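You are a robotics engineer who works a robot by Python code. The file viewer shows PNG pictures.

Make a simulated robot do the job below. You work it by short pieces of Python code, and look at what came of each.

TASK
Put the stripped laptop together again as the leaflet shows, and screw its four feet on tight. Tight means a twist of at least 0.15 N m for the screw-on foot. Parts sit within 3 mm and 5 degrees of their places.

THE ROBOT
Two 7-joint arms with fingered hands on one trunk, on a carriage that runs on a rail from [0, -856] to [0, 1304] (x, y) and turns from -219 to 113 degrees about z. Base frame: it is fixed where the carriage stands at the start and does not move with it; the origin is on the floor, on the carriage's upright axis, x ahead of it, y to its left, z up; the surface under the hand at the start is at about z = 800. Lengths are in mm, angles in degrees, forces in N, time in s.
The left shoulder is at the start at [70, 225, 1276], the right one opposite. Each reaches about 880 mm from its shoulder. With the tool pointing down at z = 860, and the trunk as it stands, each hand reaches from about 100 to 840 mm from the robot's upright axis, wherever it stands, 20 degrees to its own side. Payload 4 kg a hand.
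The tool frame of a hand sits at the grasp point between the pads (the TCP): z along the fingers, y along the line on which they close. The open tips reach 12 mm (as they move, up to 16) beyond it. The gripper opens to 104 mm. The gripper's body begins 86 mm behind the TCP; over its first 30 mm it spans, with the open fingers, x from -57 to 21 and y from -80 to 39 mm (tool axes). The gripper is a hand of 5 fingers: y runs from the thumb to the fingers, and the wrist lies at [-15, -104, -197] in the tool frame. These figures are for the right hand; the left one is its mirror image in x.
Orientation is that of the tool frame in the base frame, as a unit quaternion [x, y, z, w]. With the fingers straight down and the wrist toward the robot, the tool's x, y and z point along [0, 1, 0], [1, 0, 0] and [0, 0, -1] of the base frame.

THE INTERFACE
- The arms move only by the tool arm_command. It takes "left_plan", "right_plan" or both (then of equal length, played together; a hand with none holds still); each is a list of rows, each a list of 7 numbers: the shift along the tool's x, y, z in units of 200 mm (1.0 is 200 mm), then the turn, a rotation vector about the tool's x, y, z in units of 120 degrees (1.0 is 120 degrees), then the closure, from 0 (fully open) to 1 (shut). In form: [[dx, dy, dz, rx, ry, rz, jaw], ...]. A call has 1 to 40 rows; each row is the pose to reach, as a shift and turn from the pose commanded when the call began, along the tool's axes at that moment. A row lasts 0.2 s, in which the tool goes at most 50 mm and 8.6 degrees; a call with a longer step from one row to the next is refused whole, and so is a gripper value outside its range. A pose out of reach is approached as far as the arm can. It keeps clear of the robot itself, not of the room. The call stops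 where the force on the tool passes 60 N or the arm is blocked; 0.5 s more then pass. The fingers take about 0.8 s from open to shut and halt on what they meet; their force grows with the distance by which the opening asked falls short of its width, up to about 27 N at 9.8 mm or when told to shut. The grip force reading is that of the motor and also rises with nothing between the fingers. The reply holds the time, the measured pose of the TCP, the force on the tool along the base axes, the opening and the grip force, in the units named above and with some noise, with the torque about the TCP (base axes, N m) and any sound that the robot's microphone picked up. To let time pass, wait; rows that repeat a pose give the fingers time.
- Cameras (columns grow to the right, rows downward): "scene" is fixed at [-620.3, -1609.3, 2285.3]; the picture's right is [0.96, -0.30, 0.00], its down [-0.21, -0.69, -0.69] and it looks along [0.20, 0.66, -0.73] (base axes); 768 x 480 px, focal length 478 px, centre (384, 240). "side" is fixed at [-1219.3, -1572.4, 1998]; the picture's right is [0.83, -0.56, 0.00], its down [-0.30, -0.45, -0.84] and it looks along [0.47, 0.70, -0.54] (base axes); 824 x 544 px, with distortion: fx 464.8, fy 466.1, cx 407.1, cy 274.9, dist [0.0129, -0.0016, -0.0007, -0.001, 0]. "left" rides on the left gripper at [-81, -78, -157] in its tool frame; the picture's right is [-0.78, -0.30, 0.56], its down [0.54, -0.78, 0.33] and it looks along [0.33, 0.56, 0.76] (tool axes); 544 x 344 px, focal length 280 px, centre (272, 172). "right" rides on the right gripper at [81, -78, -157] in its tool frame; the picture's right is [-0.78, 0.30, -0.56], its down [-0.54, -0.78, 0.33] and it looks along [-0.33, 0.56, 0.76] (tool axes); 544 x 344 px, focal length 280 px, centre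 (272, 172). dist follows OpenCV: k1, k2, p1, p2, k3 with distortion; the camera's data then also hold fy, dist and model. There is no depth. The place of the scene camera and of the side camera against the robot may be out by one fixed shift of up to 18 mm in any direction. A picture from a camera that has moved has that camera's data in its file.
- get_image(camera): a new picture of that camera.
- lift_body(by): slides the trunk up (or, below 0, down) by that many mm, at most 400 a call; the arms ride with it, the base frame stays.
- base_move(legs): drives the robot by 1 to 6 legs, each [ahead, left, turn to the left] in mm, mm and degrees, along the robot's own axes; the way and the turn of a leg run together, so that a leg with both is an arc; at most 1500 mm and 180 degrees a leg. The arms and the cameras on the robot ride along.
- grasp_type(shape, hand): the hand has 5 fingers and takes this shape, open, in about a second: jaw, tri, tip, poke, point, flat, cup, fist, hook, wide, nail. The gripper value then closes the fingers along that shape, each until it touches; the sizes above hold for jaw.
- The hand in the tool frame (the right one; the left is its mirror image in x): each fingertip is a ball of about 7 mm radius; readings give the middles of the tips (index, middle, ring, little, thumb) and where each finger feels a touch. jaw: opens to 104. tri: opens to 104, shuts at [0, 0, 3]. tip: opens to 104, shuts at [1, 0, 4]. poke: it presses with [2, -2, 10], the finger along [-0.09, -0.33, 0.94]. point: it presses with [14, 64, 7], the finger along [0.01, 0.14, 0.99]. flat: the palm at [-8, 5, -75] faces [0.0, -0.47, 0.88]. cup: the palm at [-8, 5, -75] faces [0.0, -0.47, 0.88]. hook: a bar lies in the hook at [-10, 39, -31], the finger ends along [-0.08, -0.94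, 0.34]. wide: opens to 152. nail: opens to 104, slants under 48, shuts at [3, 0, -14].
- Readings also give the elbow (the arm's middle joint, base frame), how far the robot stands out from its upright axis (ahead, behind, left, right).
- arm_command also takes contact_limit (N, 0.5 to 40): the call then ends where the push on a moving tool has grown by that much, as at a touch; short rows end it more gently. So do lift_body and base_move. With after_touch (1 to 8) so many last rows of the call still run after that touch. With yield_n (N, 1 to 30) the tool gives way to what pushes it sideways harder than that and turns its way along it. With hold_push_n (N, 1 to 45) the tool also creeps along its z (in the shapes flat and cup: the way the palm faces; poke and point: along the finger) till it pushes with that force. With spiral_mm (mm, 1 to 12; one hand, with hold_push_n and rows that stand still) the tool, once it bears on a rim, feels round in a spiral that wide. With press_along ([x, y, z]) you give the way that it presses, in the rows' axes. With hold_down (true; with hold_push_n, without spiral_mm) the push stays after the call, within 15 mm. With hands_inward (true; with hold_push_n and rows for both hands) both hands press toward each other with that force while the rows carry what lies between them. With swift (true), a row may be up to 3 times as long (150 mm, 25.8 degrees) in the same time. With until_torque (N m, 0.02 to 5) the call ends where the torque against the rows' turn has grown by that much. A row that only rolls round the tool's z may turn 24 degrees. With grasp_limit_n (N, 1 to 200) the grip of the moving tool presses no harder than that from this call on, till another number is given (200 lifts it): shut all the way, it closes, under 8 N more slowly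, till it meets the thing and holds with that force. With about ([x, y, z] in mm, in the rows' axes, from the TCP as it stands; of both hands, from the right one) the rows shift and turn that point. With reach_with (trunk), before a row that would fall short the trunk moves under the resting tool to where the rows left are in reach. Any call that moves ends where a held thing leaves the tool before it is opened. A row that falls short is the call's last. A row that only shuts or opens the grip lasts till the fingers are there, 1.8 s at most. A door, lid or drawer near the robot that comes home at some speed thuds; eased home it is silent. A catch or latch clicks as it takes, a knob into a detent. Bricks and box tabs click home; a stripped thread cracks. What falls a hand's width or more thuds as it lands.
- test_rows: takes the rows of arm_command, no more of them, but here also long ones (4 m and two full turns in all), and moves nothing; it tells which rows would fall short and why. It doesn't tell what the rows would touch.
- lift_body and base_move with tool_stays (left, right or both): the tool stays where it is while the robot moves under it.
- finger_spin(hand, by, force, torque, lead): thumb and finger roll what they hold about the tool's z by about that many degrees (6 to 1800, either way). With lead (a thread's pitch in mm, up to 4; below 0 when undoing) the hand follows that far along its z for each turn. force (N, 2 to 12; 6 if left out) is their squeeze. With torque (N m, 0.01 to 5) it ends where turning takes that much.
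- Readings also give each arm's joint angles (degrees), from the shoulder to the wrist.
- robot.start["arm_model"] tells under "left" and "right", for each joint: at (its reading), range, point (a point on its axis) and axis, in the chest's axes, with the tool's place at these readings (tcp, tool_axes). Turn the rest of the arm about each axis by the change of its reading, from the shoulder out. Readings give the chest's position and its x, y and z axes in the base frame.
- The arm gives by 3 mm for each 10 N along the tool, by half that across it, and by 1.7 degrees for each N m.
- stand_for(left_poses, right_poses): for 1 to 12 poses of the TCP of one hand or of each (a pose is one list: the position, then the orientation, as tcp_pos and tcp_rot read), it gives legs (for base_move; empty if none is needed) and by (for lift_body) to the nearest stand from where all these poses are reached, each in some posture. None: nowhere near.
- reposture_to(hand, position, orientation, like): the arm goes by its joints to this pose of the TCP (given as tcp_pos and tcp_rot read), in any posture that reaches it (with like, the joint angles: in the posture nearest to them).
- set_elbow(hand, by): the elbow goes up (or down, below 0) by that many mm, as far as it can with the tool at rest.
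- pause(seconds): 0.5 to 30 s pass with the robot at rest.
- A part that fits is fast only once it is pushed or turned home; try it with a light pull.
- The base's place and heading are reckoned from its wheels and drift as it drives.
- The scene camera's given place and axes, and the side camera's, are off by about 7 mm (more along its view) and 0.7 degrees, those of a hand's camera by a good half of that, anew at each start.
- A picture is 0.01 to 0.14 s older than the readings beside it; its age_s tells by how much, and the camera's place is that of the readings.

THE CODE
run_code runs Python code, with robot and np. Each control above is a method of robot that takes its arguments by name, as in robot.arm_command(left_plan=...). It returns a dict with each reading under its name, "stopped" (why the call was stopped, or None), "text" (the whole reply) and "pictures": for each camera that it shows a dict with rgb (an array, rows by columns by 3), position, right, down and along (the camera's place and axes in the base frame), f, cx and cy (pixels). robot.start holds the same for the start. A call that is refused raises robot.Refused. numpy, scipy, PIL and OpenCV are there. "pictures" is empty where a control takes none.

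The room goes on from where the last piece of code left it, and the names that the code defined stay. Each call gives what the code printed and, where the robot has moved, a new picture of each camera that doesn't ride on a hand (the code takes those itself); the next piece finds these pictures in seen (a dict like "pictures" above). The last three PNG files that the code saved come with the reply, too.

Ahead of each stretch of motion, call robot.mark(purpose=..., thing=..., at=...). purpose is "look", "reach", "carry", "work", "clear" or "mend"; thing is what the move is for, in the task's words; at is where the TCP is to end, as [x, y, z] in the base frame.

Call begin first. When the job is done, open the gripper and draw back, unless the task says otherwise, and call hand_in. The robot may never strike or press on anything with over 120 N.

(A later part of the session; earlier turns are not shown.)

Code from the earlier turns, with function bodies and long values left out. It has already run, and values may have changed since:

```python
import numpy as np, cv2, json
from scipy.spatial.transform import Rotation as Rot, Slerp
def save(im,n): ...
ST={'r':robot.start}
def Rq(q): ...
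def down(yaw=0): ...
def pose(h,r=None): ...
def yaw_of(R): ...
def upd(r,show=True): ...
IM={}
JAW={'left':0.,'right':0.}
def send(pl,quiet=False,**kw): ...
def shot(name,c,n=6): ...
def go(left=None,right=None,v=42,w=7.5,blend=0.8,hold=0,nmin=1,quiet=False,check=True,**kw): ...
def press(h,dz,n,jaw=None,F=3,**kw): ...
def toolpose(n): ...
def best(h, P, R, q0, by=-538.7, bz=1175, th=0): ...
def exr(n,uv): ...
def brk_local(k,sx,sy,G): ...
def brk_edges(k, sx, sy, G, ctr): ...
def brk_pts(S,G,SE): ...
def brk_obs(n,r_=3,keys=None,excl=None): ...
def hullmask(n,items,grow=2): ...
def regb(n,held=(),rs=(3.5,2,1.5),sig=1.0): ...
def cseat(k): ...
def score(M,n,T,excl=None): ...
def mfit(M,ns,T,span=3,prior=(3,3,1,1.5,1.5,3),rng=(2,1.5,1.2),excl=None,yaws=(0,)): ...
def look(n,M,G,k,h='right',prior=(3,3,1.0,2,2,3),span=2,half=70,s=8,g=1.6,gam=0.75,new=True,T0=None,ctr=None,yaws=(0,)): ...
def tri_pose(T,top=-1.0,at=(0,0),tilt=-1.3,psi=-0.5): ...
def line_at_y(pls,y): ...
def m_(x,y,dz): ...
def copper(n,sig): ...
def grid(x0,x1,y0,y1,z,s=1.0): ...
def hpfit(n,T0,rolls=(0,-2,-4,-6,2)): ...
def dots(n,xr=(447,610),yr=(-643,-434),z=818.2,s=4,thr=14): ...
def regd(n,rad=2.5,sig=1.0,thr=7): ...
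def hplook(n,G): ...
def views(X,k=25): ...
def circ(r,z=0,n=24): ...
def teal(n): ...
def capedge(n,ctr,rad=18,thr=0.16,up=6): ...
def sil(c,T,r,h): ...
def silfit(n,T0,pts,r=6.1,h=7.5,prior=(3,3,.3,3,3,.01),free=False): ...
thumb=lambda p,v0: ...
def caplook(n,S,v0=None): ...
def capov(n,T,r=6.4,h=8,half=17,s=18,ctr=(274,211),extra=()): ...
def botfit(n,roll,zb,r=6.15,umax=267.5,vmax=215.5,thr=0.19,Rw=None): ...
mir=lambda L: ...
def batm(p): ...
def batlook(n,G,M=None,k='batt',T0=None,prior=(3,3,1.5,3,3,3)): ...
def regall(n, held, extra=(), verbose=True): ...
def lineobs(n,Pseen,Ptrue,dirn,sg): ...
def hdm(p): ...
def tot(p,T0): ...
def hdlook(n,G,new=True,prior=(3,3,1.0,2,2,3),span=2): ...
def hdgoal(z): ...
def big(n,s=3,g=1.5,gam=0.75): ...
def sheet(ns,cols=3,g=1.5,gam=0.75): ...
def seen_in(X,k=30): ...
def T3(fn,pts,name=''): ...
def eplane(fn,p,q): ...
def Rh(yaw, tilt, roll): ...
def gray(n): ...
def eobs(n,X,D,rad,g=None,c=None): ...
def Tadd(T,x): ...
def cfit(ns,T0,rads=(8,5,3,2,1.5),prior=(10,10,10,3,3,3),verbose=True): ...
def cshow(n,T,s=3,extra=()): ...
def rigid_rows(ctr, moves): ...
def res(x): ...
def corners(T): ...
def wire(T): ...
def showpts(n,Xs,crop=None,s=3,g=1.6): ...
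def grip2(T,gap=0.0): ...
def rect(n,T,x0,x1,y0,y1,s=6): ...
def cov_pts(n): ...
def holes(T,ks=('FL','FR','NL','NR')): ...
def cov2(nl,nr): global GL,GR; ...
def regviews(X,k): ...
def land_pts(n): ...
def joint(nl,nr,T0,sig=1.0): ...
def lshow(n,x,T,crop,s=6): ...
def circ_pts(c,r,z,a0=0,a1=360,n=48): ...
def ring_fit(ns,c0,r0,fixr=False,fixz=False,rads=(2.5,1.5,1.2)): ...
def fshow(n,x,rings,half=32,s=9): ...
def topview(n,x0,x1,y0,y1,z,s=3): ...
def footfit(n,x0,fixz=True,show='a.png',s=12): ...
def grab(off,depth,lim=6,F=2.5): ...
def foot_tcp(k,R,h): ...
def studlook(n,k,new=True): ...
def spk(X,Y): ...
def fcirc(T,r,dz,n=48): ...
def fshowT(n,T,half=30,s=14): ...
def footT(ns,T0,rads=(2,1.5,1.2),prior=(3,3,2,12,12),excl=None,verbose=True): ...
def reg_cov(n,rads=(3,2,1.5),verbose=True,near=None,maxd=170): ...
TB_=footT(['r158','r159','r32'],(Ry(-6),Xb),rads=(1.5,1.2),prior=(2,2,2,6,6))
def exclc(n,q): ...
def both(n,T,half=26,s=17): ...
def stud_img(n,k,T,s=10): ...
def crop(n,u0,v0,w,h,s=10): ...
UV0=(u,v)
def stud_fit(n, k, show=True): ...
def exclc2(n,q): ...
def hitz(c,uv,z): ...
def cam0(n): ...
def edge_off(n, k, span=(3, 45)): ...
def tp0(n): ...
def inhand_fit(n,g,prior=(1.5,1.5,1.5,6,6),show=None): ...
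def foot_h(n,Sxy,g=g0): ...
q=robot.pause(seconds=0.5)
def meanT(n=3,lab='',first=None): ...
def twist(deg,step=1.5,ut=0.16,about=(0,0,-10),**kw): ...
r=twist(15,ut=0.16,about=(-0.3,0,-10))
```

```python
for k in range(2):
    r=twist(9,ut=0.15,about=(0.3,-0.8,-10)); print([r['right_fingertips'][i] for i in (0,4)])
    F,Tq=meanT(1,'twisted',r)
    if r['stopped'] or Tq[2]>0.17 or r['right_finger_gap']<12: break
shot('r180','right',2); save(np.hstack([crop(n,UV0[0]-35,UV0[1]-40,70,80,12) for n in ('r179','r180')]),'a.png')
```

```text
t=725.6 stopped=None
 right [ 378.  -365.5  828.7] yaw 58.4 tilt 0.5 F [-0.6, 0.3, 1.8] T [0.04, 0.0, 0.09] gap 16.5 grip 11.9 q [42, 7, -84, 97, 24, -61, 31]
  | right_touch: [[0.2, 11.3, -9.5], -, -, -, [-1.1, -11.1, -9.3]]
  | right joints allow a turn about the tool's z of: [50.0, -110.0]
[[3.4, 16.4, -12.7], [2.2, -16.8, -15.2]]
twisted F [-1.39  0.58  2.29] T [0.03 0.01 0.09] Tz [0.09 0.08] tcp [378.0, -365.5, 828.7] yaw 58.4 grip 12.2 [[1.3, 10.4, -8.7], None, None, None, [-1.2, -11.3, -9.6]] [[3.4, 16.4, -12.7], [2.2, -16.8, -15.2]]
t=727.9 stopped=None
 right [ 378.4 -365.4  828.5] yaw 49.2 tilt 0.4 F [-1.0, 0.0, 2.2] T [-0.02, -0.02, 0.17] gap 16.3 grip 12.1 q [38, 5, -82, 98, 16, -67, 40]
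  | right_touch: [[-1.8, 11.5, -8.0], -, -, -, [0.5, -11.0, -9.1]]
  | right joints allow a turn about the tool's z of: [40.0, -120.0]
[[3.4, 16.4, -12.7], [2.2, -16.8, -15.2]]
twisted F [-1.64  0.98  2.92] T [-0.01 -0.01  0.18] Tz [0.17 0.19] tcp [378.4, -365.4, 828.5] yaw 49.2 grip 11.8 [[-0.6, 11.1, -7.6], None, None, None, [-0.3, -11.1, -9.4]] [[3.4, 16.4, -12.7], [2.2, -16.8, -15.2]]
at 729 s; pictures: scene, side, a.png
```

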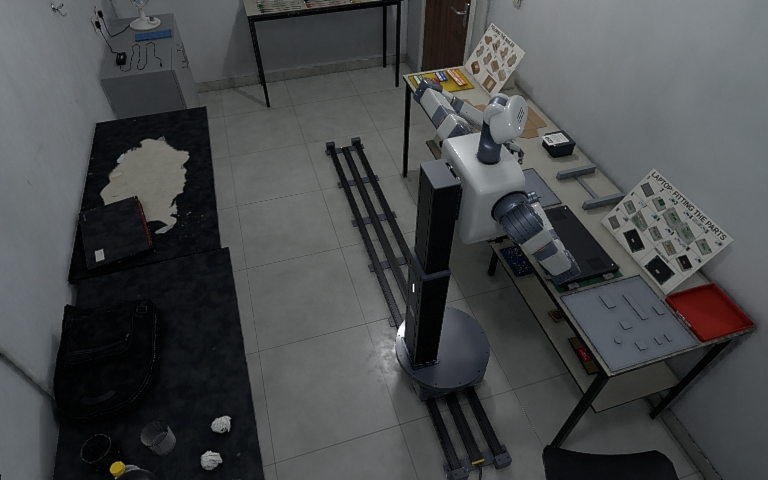

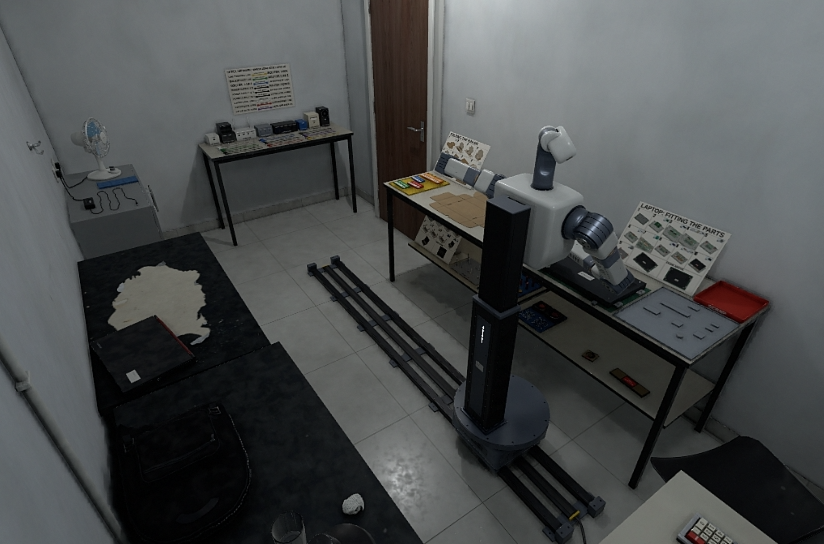

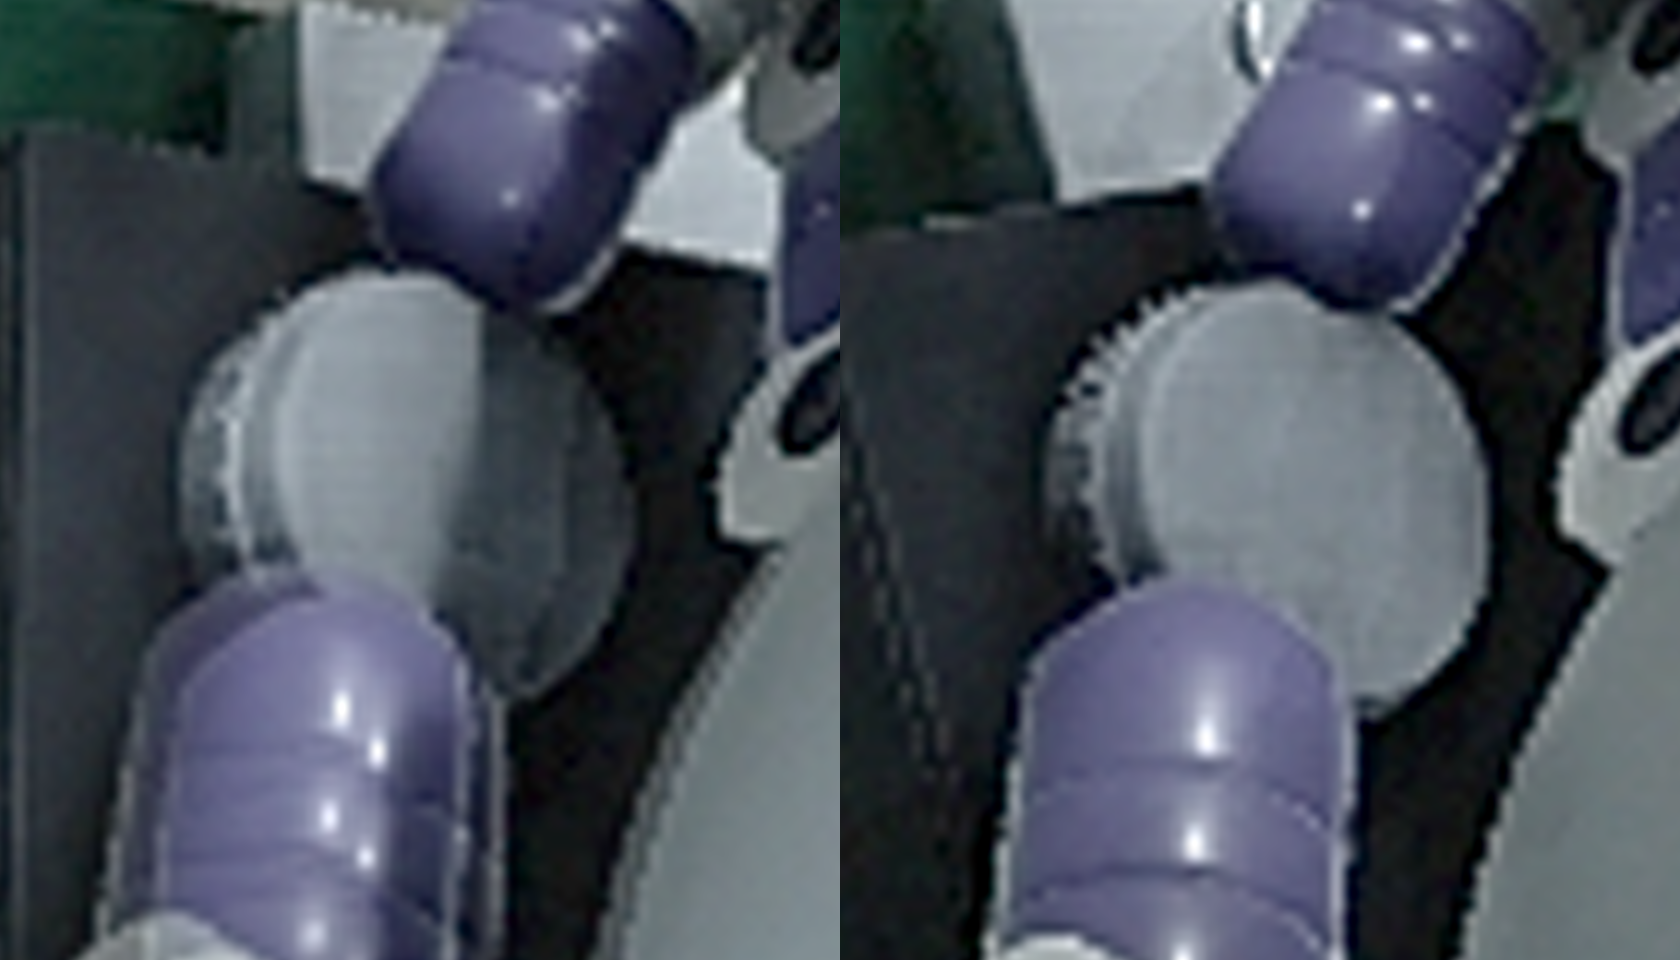

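```python
r=twist(4.5,ut=0.09,about=(-0.3,0,-10)); print([r['right_fingertips'][i] for i in (0,4)])
F,Tq=meanT(3,'twisted',r)
```

```text
t=731.9 stopped=None
 right [ 379.4 -366.3  827.6] yaw 44.8 tilt 0.5 F [-0.5, 0.3, 4.1] T [-0.01, 0.04, 0.16] gap 16.6 grip 12.1 q [37, 4, -82, 98, 13, -69, 44]
  | right_touch: [[-0.5, 10.9, -8.5], -, -, -, [2.0, -12.5, -8.5]]
  | right joints allow a turn about the tool's z of: [40.0, -130.0]
[[3.4, 16.4, -12.7], [2.2, -16.8, -15.2]]
twisted F [-0.91  0.36  3.27] T [-0.01  0.01  0.18] Tz [0.16 0.21 0.18 0.19] tcp [379.4, -366.3, 827.6] yaw 44.7 grip 11.4 [[-1.0, 10.6, -7.8], None, None, None, [2.2, -12.2, -9.5]] [[3.4, 16.4, -12.7], [2.2, -16.8, -15.2]]
at 734 s; pictures: scene, side
```

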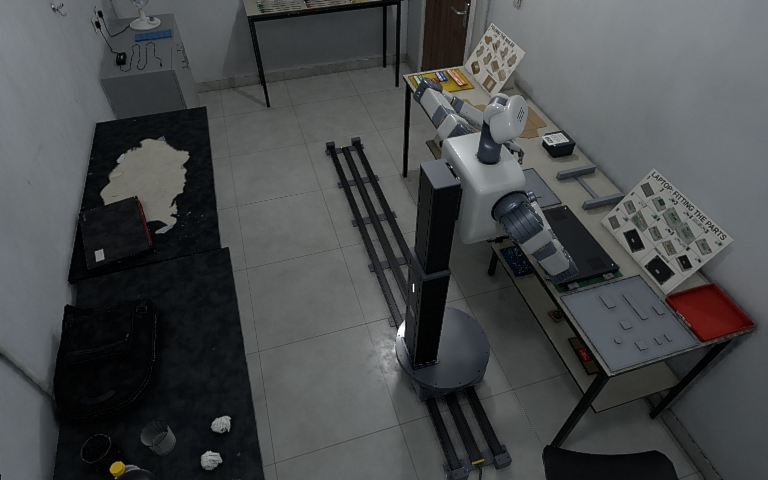

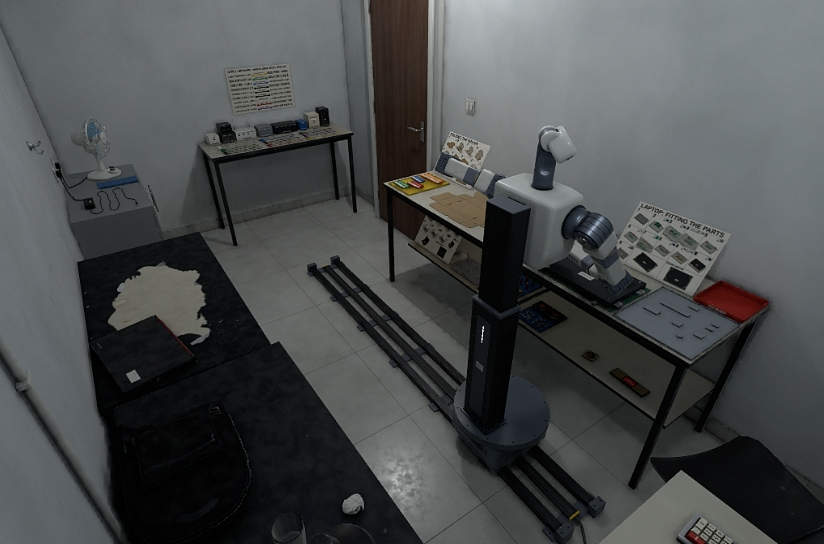

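```python
rows=[[0,0,0,0,0,0,1.0]]+[[0,0,0,0,0,a/120,1.0] for a in (1.5,3,4.5,6)]
r=send({'right_plan':rows},until_torque=0.08,about=[0.5,-0.7,-10],grasp_limit_n=17); print([r['right_fingertips'][i] for i in (0,4)])
F,Tq=meanT(3,'twisted',r)
shot('r181','right',2); save(np.hstack([crop(n,UV0[0]-35,UV0[1]-40,70,80,12) for n in ('r180','r181')]),'a.png')
```

```text
t=738.0 stopped=None
 right [ 379.7 -366.2  827.7] yaw 39.0 tilt 0.1 F [0.6, 3.4, 2.7] T [-0.04, 0.04, 0.26] gap 16.4 grip 16.4 q [36, 3, -81, 97, 9, -73, 49]
  | right_touch: [[-1.7, 10.5, -8.2], -, -, -, [2.0, -11.9, -8.9]]
  | right joints allow a turn about the tool's z of: [30.0, -130.0]
[[3.4, 16.4, -12.7], [3.4, -16.9, -14.7]]
twisted F [-0.33  2.42  2.43] T [-0.06  0.04  0.24] Tz [0.26 0.24 0.24 0.24] tcp [379.7, -366.2, 827.7] yaw 38.8 grip 17.1 [[-1.4, 10.5, -8.0], None, None, None, [1.2, -12.1, -8.9]] [[3.4, 16.4, -12.7], [3.4, -16.9, -14.7]]
at 740 s; pictures: scene, side, a.png
```

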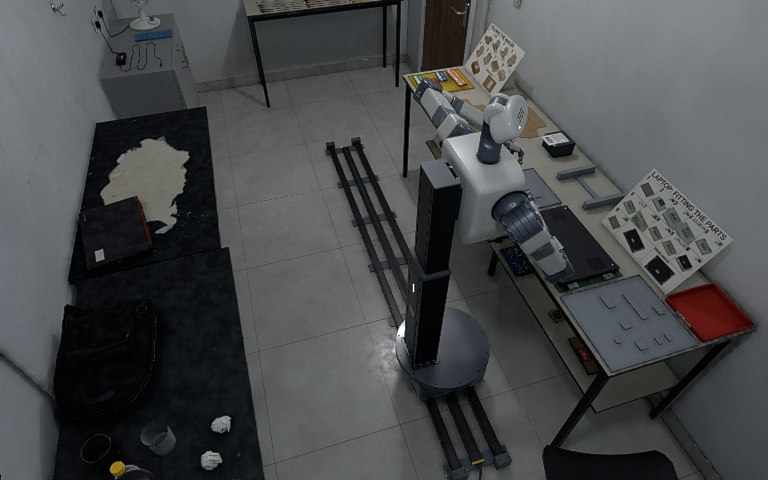

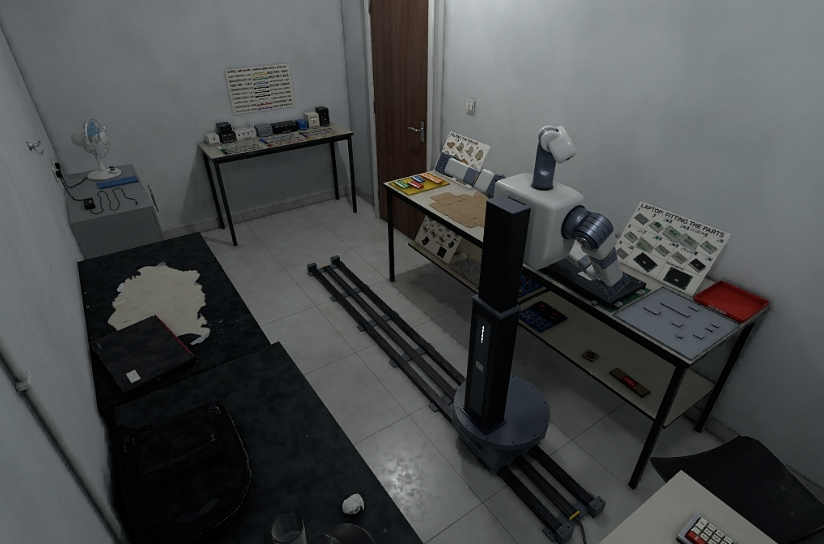

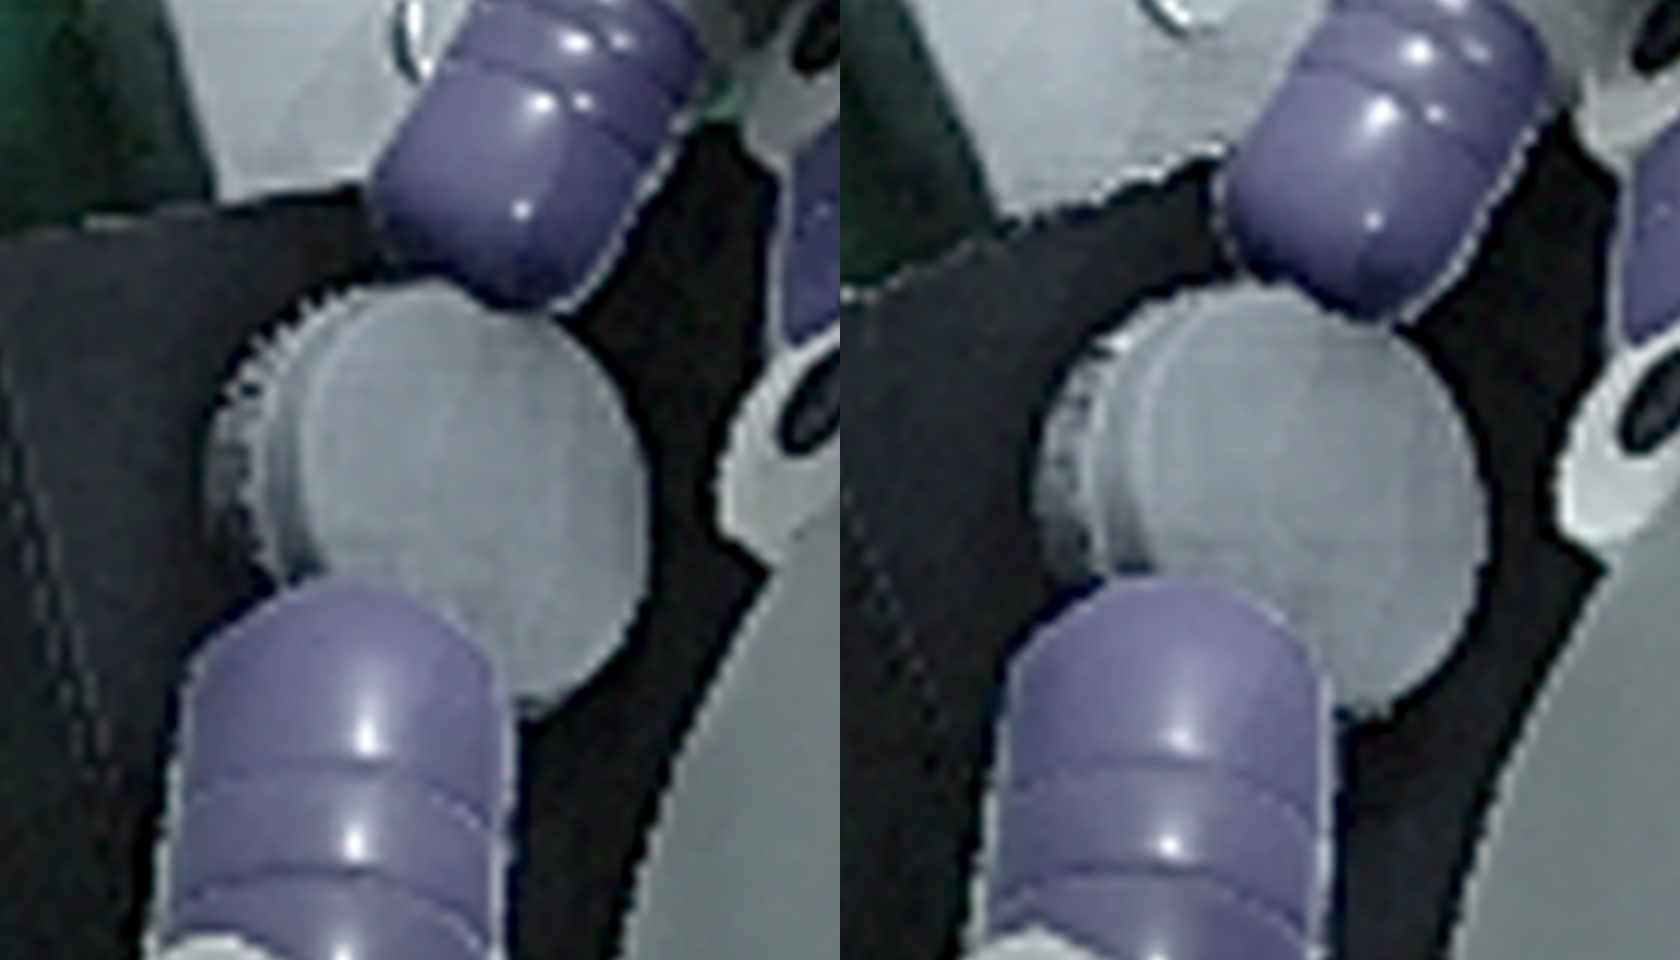

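```python
print(TB_[1],TB_[0][:,2])
q0=np.array(ST['r']['right_joint angles'])
def Rn(yaw,nrm):
    z=-np.array(nrm,float)/np.linalg.norm(nrm); a=np.cross([0,0,-1.],z); s=np.linalg.norm(a)
    return (Rot.from_rotvec(a/s*np.arcsin(s)).as_matrix() if s>1e-9 else np.eye(3))@down(yaw)
by,bz=ST['r']['chest position'][1],ST['r']['chest position'][2]
for yaw in (70,80,90,100):
    print('B',yaw,best('right',np.array([340.7,-674.7,813.]),Rn(yaw,TB_[0][:,2]),q0,by,bz))
for yaw in (0,15,30,45,60,75,90):
    print('NR',yaw,best('right',np.array([379.4,-710.5,828.]),down(yaw),q0,by,bz))
```

```text
[ 340.88 -674.77  811.23] [-0.14  0.02  0.99]
B 70 (19, 0.0, [45, 61, -96, 125, 26, -31, 14])
B 80 (21, 0.0, [50, 60, -99, 123, 42, -29, -6])
B 90 (24, 0.0, [47, 59, -92, 120, 60, -33, -30])
B 100 (26, 0.0, [38, 57, -79, 118, 70, -44, -50])
NR 0 (15, 0.0, [20, 52, -67, 129, 1, -75, 76])
NR 15 (15, 0.0, [25, 58, -71, 129, 7, -62, 65])
NR 30 (17, 0.0, [31, 62, -76, 127, 16, -49, 51])
NR 45 (20, 0.0, [26, 62, -68, 124, 33, -41, 24])
NR 60 (24, 0.0, [39, 64, -79, 120, 52, -34, 0])
NR 75 (29, 0.0, [34, 61, -70, 115, 73, -41, -32])
NR 90 (33, 0.0, [24, 55, -53, 111, 81, -57, -54])
at 740 s; pictures: none, as the robot has not moved
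```

```python
P,R=pose('right'); RB=Rn(88,TB_[0][:,2]); PB=TB_[1]-RB@np.array([-0.4,-0.8,0])
robot.mark(purpose='clear',thing='screw-on foot',at=(P+[0,0,20]).round(1).tolist())
r=send({'right_plan':[[0,0,-0.5/200,0,0,0,0.66]]},quiet=True)
shot('r182','right',3)
robot.mark(purpose='reach',thing='screw-on foot',at=(PB+[0,0,2]).round(1).tolist())
P,R=pose('right')
r=go(right=[(P+[0,0,20],R,0.66,14),(np.array([352,-520,862.]),down(65),0.55,42),(PB-RB[:,2]*46,RB,0.5,30)])
r=robot.grasp_type(shape='tip',hand='right'); upd(r,False); JAW['right']=0
r=go(right=[(PB-RB[:,2]*17,RB,0.66,12)],nmin=4); print(r['right_fingertips'])
shot('r183','right',6); reg_cov('r183'); Pc,Rc=toolpose('r183'); print(Pc)
TB2=footT(['r183'],TB_,rads=(3,2,1.5,1.2),prior=(2,2,0.4,2,2)); print('in tool',Rc.T@(TB2[1]-Pc),Rc.T@TB2[0][:,2])
save(fshowT('r183',TB2,half=55,s=10),'a.png'); save(big('r183',3),'b.png'); save(crop('r182',UV0[0]-50,UV0[1]-45,100,90,10),'c.png')
```

```text
t=745.9 stopped=None
 right [ 332.6 -673.3  856.8] yaw 87.7 tilt 8.3 F [-0.5, -0.1, 0.6] T [0.0, 0.0, -0.01] gap 51.1 grip 0.0 q [51, 63, -93, 128, 57, -36, -22]
  | right joints allow a turn about the tool's z of: [170.0, -230.0]
t=748.7 stopped=None
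 right [ 338.4 -674.3  826.5] yaw 88.1 tilt 8.2 F [-0.2, -0.5, 0.8] T [-0.02, 0.02, -0.03] gap 37.1 grip 3.6 q [51, 61, -96, 124, 56, -33, -23]
  | right joints allow a turn about the tool's z of: [170.0, -220.0]
[[-0.5, 22.8, 4.7], [-7.1, -3.9, -48.5], [-24.6, -6.9, -56.0], [-36.0, -7.8, -62.9], [0.1, -24.8, 3.0]]
reg_cov r183 33 med 0.16 shift [ 1.13  0.8  -0.32]
[ 338.64 -673.03  828.39]
foot [ 341.06 -673.75  811.25] normal [-0.16 -0.01  0.99] tilt 9.3 med 0.11 cost 10.7 82
in tool [ 0.05 -0.32 17.32] [ 0.02 -0.04 -1.  ]
at 750 s; pictures: scene, side, a.png, b.png, c.png
```

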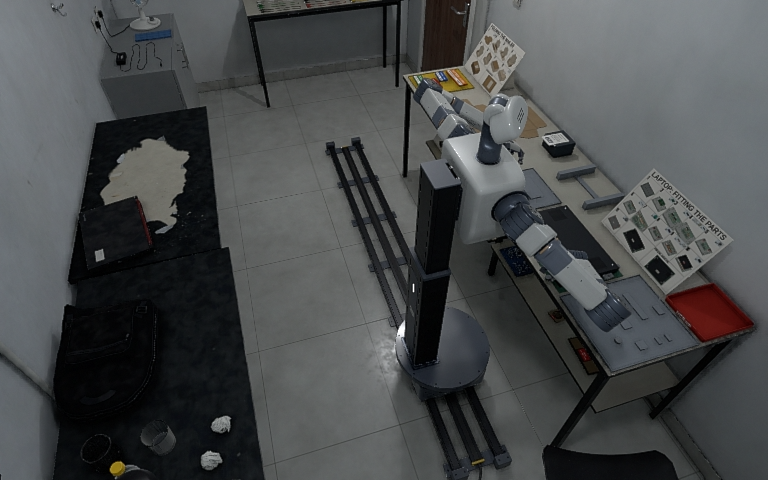

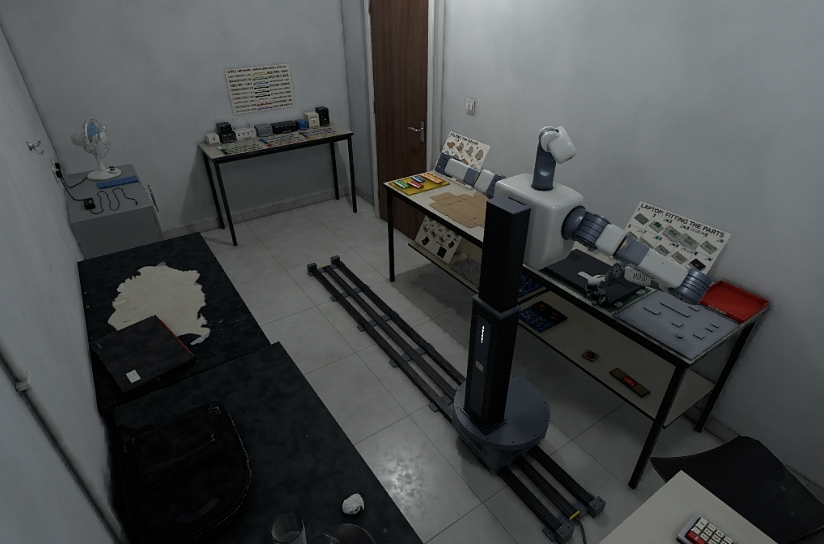

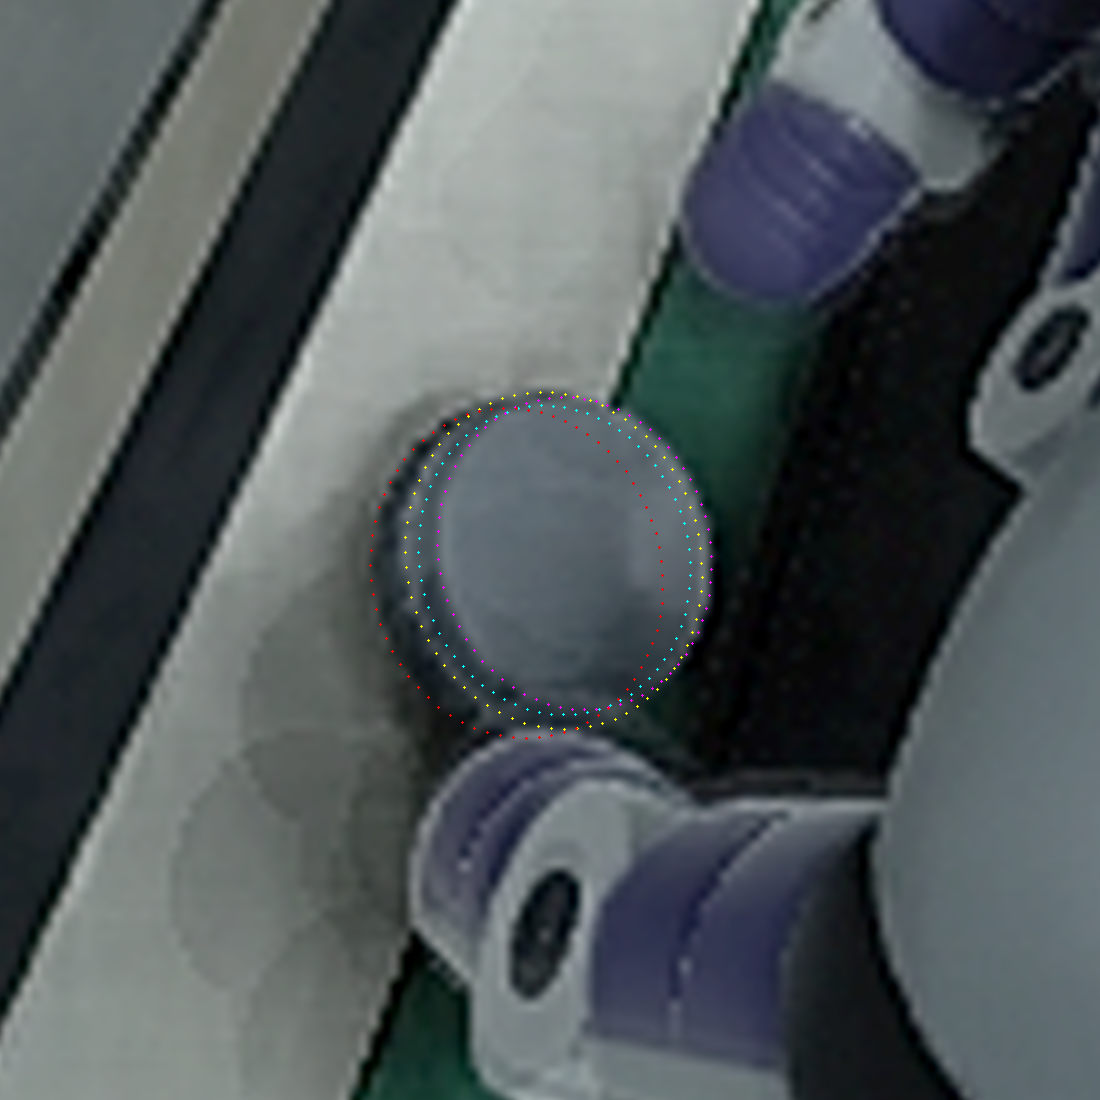

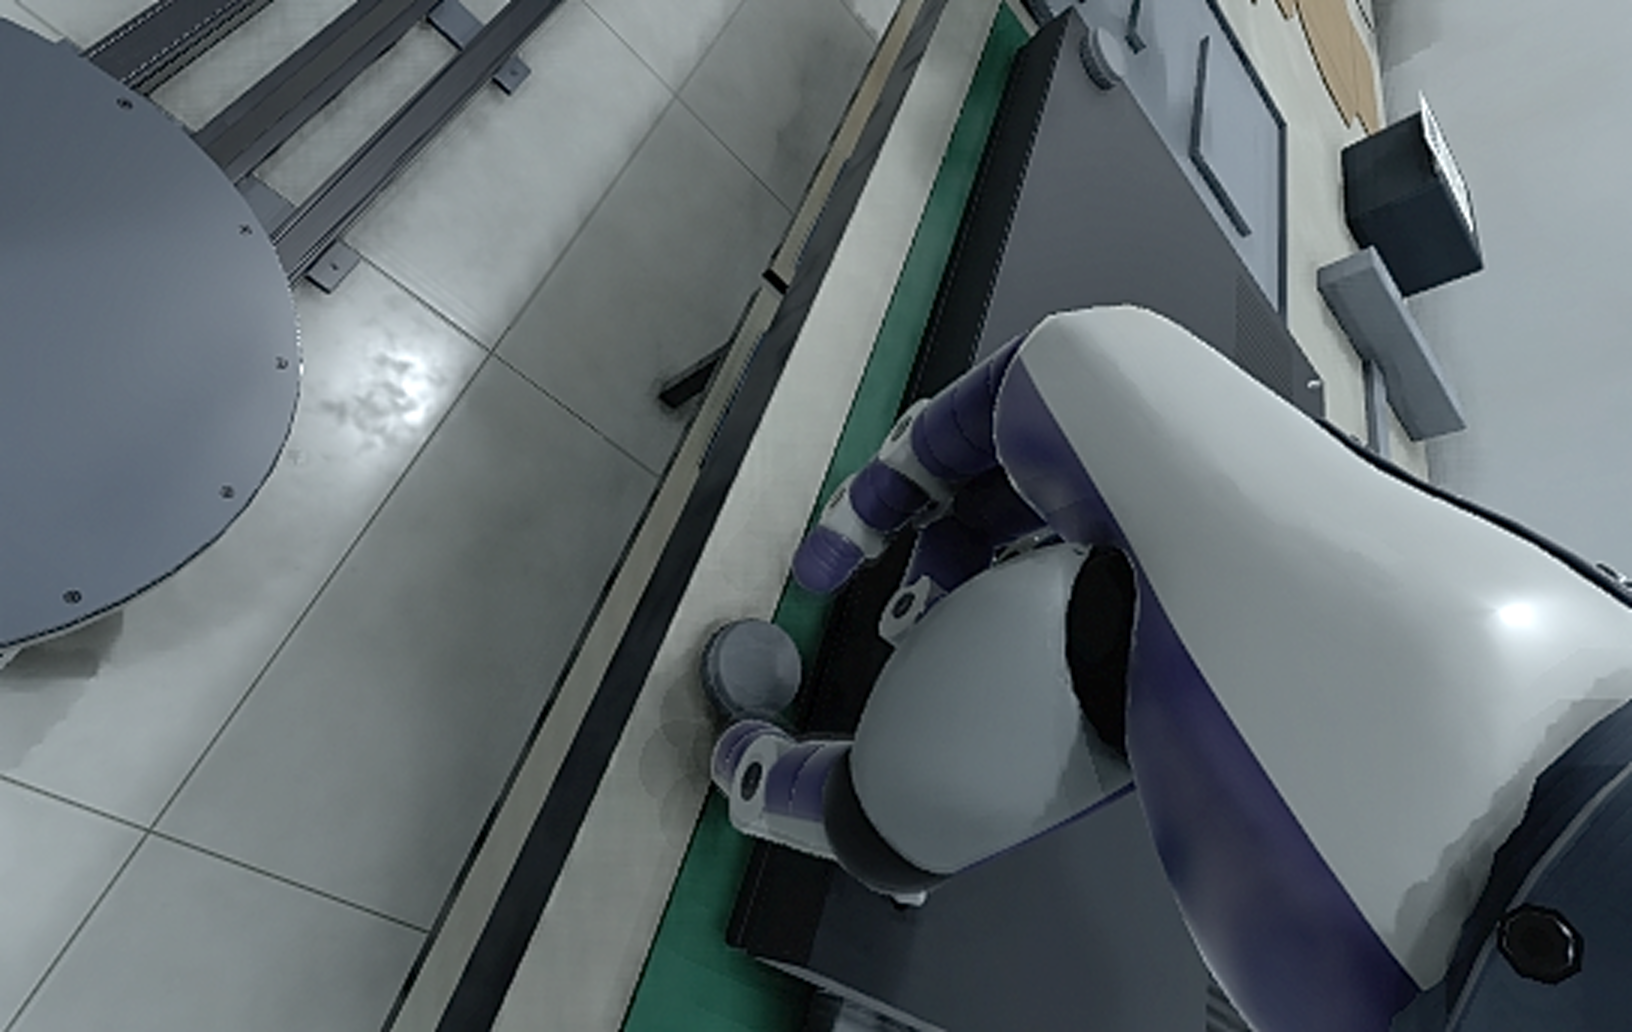

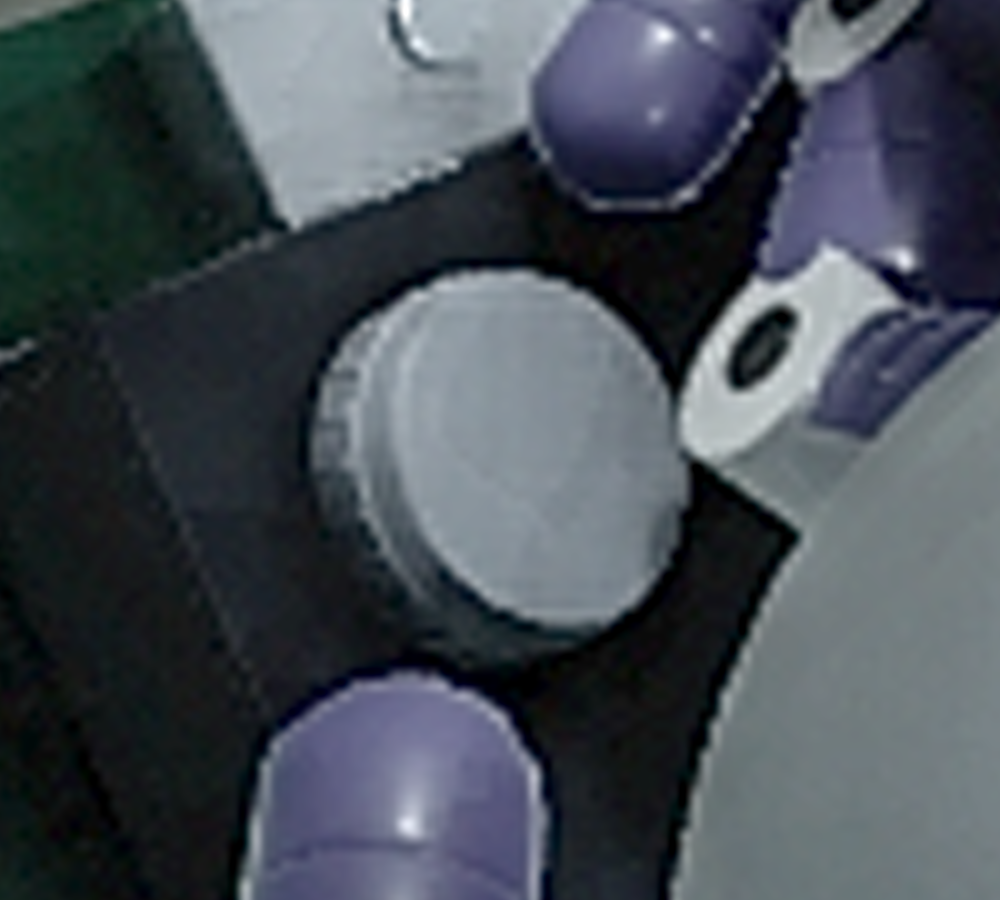

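```python
j=JAW['right']
r=send({'right_plan':[[0.5/200*min(1,z/8),0.4/200*min(1,z/8),z/200,0,0,0,j] for z in (4,8,11,13,14,15,16,17,18,19)]},contact_limit=2); print(r['right_fingertips'])
shot('r184','right',5); reg_cov('r184'); Pc,Rc=toolpose('r184'); print(Pc)
TB3=footT(['r184'],TB2,rads=(3,2,1.5,1.2),prior=(2,2,0.3,2,2)); print('in tool',Rc.T@(TB3[1]-Pc),Rc.T@TB3[0][:,2])
save(fshowT('r184',TB3,half=45,s=11),'a.png')
```

```text
t=754.0 stopped=stopped in row 7 (right hand): the force on the tool changed by as much as was asked; the commanded pose now lies on the row's line, as far along as the tool got
 right [ 339.3 -672.9  813. ] yaw 88.1 tilt 8.2 F [0.3, -1.2, 0.3] T [0.03, -0.02, -0.03] gap 35.5 grip 0.0 q [50, 60, -96, 122, 56, -32, -24]
  | right_touch: [[-3.4, 26.5, 12.1], -, -, -, -]
  | right joints allow a turn about the tool's z of: [180.0, -220.0]
  | stopped in row 7 (right hand): the force on the tool changed by as much as was asked; the commanded pose now lies on the row's line, as far along as the tool got
[[-0.1, 23.2, 4.1], [-9.2, -4.3, -47.4], [-24.7, -7.1, -55.3], [-36.2, -7.6, -61.7], [0.3, -26.1, 2.1]]
reg_cov r184 29 med 0.17 shift [ 1.29 -0.09 -0.16]
[ 341.03 -672.49  813.51]
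foot [ 341.12 -673.94  811.01] normal [-0.18  0.01  0.98] tilt 10.2 med 0.21 cost 20.5 81
in tool [ 0.22 -1.4   2.53] [ 0.04 -0.01 -1.  ]
at 755 s; pictures: scene, side, a.png
```

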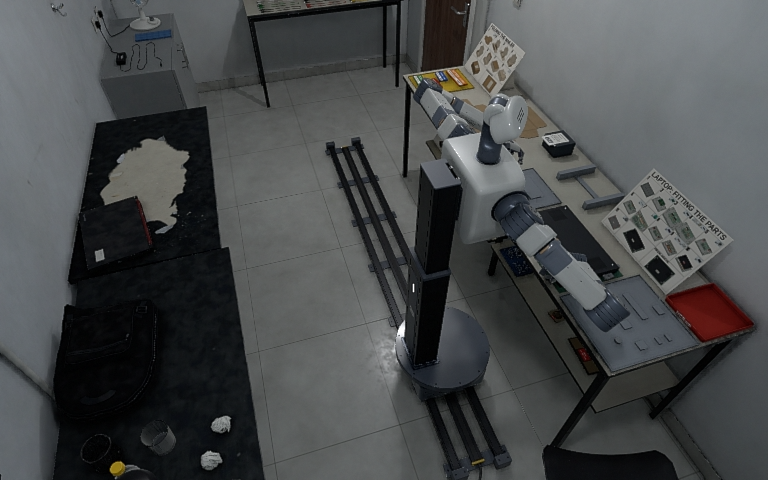

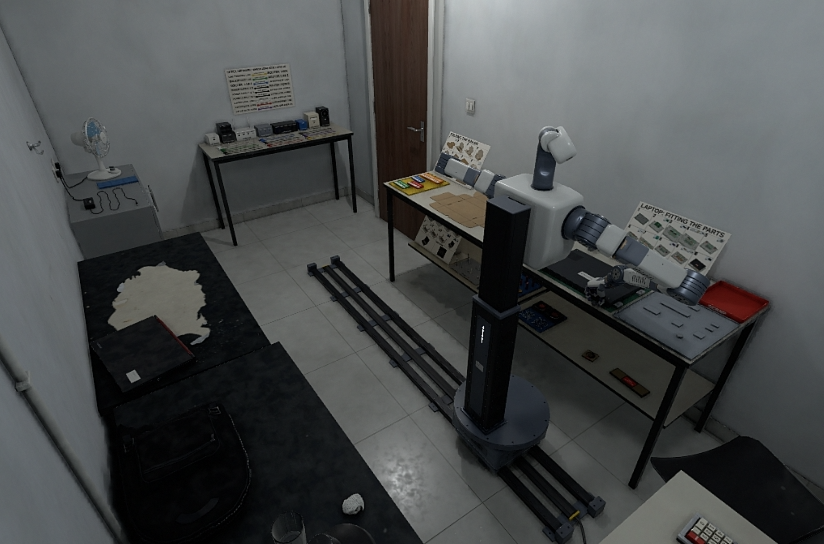

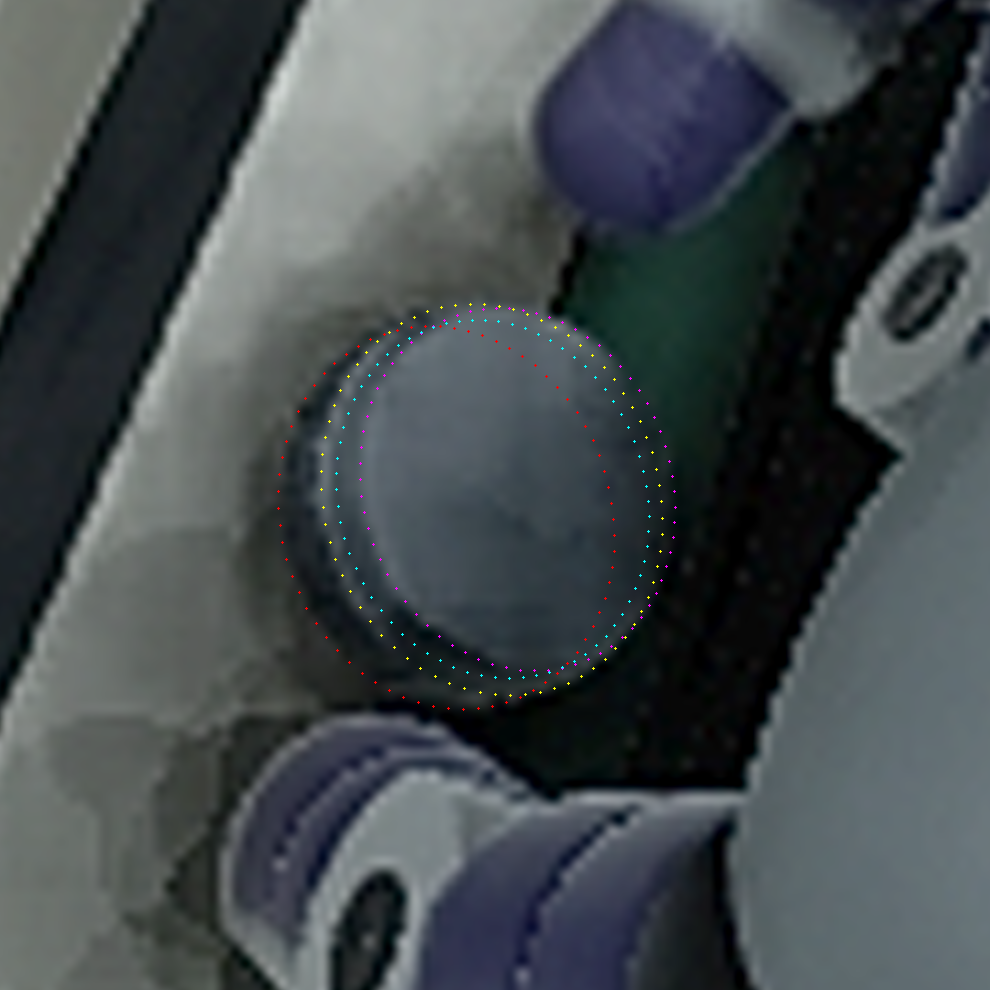

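```python
r=press('right',0,2,jaw=1.0,F=2.5,grasp_limit_n=5); print(r['right_fingertips'])
shot('r185','right',2)
if 12<r['right_finger_gap']<26:
    robot.mark(purpose='carry',thing='screw-on foot',at=[379.4,-710.5,850])
    r=send({'right_plan':[[0,0,-3/200,0,0,0,1],[0,0,-7/200,0,0,0,1]]}); print(r['right_fingertips'])
    shot('r186','right',2)
save(np.hstack([crop(n,UV0[0]-45,UV0[1]-30,70,80,12) for n in ('r185','r186') if n in IM]),'a.png')
for n in ('r185','r186'):
    if n in IM: inhand_fit(n,np.array([0.2,-1.2,2.0]),prior=(1.5,1.5,0.05,6,6))
```

```text
t=759.0 stopped=None
 right [ 339.6 -672.9  812.7] yaw 88.2 tilt 8.4 F [-0.5, -0.2, 2.5] T [-0.01, 0.01, 0.02] gap 18.0 grip 5.0 q [50, 60, -96, 121, 56, -32, -24]
  | left_mean force: [0.08, -0.1, 0.03]
  | right_mean force: [-0.45, -0.23, 2.04]
  | right_touch: [[-0.1, 10.6, 4.3], -, -, -, [-0.2, -12.3, 4.8]]
  | right joints allow a turn about the tool's z of: [180.0, -220.0]
[[1.3, 14.9, 4.3], [-8.1, -3.5, -55.1], [-24.7, -6.8, -61.8], [-36.4, -8.0, -67.5], [-0.7, -16.5, 3.2]]
t=760.2 stopped=None
 right [ 340.  -674.7  817.7] yaw 88.2 tilt 8.4 F [0.8, 0.2, -0.4] T [0.01, 0.01, -0.01] gap 18.0 grip 5.1 q [50, 60, -96, 122, 56, -32, -24]
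  | right_touch: [[-0.4, 10.8, 6.1], -, -, -, [0.1, -12.0, 4.4]]
  | right joints allow a turn about the tool's z of: [180.0, -220.0]
[[1.3, 14.9, 4.3], [-7.8, -3.2, -56.9], [-24.4, -5.0, -64.6], [-37.0, -6.2, -68.0], [-0.7, -16.5, 3.2]]
r185 in tool [ 0.24 -1.56  2.  ] [ 0.08  0.09 -0.99]
r186 in tool [ 1.02 -1.31  1.89] [ 0.02  0.02 -1.  ]
at 761 s; pictures: scene, side, a.png
```

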